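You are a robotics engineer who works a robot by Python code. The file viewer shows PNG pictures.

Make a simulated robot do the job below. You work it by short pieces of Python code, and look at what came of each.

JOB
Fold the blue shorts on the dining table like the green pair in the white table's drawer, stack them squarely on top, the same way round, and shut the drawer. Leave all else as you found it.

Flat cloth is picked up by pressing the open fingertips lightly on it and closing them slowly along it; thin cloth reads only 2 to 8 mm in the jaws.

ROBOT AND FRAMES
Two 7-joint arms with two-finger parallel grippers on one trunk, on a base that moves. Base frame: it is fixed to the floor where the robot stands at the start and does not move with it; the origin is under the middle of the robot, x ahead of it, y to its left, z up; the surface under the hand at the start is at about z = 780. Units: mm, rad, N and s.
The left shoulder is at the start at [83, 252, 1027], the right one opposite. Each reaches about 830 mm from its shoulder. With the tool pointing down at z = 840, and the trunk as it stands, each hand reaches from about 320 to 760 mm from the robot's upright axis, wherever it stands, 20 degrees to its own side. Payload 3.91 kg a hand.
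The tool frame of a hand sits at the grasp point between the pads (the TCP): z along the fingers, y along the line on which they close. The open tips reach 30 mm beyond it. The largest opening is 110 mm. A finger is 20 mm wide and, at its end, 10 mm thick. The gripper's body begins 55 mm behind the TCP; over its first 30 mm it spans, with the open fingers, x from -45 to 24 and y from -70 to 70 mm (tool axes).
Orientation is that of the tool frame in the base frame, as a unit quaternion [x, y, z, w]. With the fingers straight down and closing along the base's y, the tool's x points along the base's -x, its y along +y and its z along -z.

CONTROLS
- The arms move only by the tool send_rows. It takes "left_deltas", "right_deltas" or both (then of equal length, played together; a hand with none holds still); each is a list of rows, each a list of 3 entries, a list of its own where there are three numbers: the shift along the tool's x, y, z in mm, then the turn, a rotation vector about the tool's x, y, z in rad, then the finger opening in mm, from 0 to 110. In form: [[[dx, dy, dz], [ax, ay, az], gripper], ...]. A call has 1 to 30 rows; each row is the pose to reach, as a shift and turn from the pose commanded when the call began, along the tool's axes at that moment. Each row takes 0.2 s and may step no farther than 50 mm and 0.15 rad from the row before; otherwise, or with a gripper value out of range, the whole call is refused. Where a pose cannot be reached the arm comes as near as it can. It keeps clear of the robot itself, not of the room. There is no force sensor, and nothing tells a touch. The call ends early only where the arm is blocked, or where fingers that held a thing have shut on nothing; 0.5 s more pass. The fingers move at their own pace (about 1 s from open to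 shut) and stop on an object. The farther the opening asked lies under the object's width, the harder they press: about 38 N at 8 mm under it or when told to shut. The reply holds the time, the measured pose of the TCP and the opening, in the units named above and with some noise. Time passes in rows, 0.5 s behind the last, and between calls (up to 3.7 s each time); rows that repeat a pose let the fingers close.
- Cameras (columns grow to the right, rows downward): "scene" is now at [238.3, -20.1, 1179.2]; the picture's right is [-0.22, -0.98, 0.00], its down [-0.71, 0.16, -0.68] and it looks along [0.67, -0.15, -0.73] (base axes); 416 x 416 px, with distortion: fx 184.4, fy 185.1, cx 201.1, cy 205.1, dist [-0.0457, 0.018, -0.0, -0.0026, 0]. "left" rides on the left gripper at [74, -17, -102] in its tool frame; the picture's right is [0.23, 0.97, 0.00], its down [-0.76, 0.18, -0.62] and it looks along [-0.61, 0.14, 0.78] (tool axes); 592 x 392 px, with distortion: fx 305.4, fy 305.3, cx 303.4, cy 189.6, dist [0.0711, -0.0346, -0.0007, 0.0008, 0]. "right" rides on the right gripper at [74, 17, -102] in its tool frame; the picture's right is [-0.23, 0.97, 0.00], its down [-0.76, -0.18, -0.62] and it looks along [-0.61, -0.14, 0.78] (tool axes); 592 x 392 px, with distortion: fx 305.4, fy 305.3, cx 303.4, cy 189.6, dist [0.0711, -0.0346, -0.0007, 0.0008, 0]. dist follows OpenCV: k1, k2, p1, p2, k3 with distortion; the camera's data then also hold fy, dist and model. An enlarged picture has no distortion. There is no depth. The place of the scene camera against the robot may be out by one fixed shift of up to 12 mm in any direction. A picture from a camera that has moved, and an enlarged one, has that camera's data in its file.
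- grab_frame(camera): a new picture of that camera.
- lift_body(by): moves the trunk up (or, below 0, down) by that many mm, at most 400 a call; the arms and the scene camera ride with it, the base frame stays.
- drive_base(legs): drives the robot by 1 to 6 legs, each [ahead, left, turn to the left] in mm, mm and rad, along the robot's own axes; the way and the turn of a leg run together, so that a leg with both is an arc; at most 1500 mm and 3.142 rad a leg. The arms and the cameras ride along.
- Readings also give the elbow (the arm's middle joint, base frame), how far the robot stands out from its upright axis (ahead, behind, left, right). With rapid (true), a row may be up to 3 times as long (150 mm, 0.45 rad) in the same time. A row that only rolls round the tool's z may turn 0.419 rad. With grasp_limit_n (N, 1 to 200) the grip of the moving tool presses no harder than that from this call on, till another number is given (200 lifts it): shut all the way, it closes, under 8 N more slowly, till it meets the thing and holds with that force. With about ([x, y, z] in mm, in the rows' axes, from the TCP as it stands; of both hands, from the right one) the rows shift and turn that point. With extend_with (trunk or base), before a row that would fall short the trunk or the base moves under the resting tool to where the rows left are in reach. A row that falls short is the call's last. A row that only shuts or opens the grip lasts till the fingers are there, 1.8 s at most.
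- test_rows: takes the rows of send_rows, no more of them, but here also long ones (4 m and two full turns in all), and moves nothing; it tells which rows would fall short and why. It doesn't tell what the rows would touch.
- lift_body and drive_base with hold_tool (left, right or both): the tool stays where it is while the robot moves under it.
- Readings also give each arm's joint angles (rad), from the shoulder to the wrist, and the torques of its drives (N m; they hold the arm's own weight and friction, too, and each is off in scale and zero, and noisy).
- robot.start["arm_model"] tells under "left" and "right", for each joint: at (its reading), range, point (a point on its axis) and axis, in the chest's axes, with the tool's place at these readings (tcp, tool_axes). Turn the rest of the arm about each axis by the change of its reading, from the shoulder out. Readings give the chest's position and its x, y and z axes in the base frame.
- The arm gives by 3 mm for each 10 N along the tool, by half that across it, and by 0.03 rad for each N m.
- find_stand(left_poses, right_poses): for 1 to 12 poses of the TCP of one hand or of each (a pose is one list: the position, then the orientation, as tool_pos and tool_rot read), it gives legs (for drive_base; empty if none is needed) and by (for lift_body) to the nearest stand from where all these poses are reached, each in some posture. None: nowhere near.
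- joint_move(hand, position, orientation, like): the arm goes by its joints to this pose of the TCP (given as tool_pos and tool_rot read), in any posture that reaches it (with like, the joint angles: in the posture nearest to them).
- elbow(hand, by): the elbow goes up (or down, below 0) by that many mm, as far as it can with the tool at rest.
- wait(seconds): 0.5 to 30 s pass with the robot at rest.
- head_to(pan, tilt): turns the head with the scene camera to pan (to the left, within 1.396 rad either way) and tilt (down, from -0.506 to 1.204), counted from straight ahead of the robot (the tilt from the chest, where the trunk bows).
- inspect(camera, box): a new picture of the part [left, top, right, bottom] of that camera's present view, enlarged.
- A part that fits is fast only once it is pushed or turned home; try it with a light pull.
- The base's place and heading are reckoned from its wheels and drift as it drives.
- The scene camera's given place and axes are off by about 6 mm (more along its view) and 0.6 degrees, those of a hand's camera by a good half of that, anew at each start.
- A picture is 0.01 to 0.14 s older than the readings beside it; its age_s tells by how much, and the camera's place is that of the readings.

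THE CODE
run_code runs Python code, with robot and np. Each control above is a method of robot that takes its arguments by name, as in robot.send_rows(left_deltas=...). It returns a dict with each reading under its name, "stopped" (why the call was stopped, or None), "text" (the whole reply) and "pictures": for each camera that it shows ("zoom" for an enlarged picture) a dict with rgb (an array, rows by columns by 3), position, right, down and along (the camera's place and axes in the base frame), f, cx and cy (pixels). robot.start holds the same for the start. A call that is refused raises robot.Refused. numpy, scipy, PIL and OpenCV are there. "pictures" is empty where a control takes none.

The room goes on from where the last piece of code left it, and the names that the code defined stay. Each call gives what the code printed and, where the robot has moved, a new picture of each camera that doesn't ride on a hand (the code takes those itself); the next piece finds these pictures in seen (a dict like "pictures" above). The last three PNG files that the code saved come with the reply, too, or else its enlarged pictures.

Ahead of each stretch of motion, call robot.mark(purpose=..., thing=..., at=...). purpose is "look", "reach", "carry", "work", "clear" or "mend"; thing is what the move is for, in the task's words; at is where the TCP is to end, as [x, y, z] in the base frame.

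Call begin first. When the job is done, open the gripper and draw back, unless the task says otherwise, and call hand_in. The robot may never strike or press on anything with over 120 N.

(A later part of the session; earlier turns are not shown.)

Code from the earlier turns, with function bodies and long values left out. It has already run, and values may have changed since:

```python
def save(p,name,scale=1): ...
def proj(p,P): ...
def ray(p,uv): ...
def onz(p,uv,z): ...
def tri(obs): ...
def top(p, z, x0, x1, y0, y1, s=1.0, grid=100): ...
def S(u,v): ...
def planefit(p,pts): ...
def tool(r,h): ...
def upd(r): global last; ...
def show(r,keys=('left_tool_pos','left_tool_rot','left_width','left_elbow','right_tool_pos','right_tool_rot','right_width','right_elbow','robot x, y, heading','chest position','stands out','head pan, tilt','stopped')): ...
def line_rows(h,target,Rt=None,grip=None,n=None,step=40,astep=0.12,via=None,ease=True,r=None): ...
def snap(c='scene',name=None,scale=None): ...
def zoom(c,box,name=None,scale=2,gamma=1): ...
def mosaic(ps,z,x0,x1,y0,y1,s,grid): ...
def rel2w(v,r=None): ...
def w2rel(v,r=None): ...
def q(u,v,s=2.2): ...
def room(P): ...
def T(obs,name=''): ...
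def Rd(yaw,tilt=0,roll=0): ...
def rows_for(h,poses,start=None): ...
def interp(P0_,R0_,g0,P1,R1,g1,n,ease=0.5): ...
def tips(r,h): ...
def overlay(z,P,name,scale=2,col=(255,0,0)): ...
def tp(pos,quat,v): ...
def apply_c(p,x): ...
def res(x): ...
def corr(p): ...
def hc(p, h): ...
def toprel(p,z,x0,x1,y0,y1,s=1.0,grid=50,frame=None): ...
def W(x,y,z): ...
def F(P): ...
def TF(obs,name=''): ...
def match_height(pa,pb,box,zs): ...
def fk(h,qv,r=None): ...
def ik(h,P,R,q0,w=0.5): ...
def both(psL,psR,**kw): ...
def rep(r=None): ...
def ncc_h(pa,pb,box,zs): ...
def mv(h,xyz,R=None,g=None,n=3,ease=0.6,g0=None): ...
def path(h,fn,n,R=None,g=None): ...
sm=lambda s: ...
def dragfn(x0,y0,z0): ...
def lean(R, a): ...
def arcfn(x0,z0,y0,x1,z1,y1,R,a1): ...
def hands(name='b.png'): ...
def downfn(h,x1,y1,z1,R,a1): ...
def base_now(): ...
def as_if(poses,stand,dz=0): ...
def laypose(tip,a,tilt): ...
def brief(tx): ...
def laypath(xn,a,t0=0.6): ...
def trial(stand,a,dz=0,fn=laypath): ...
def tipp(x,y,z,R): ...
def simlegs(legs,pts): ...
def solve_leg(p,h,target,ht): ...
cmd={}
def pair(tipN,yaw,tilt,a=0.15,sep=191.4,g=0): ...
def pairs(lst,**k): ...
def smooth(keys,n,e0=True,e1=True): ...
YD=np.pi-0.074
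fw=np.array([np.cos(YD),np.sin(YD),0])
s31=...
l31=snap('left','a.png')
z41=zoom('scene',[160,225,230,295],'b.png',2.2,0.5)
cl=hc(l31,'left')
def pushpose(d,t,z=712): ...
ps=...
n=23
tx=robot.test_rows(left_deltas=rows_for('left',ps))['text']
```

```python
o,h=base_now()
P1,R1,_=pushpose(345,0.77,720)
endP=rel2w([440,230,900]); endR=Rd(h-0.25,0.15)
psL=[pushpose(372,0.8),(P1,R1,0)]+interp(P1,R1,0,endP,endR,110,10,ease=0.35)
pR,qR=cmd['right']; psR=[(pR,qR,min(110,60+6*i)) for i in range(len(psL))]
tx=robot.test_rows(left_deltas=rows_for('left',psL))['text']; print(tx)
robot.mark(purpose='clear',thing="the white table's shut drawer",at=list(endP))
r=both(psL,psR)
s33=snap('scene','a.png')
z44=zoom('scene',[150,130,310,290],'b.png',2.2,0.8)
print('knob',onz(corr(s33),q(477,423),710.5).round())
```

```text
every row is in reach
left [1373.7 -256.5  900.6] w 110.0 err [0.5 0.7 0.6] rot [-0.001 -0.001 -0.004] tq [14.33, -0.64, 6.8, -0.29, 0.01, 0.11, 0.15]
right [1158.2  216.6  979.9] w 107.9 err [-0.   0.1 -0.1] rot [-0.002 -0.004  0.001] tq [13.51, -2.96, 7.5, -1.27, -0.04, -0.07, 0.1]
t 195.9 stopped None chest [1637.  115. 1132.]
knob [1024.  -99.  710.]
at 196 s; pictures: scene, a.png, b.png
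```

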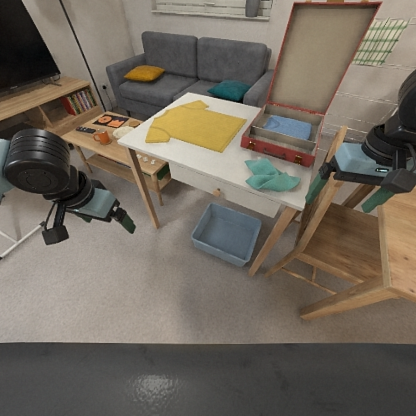

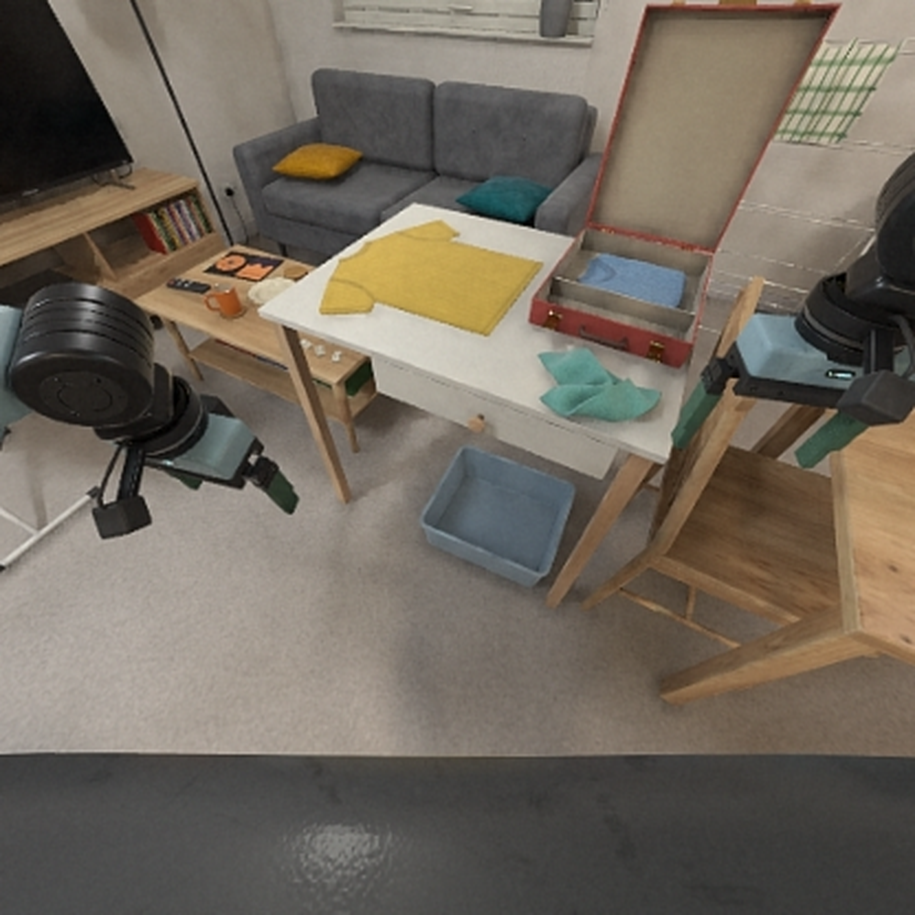

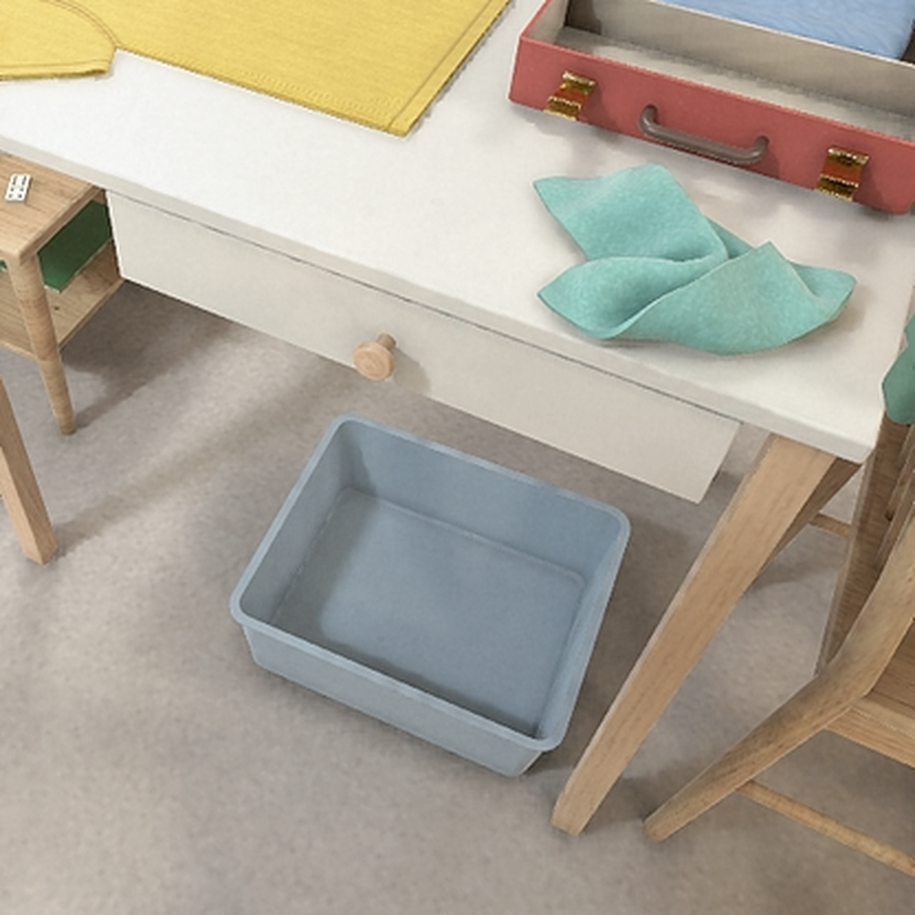

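Request:
hand_in()

```text
Handed in.
```

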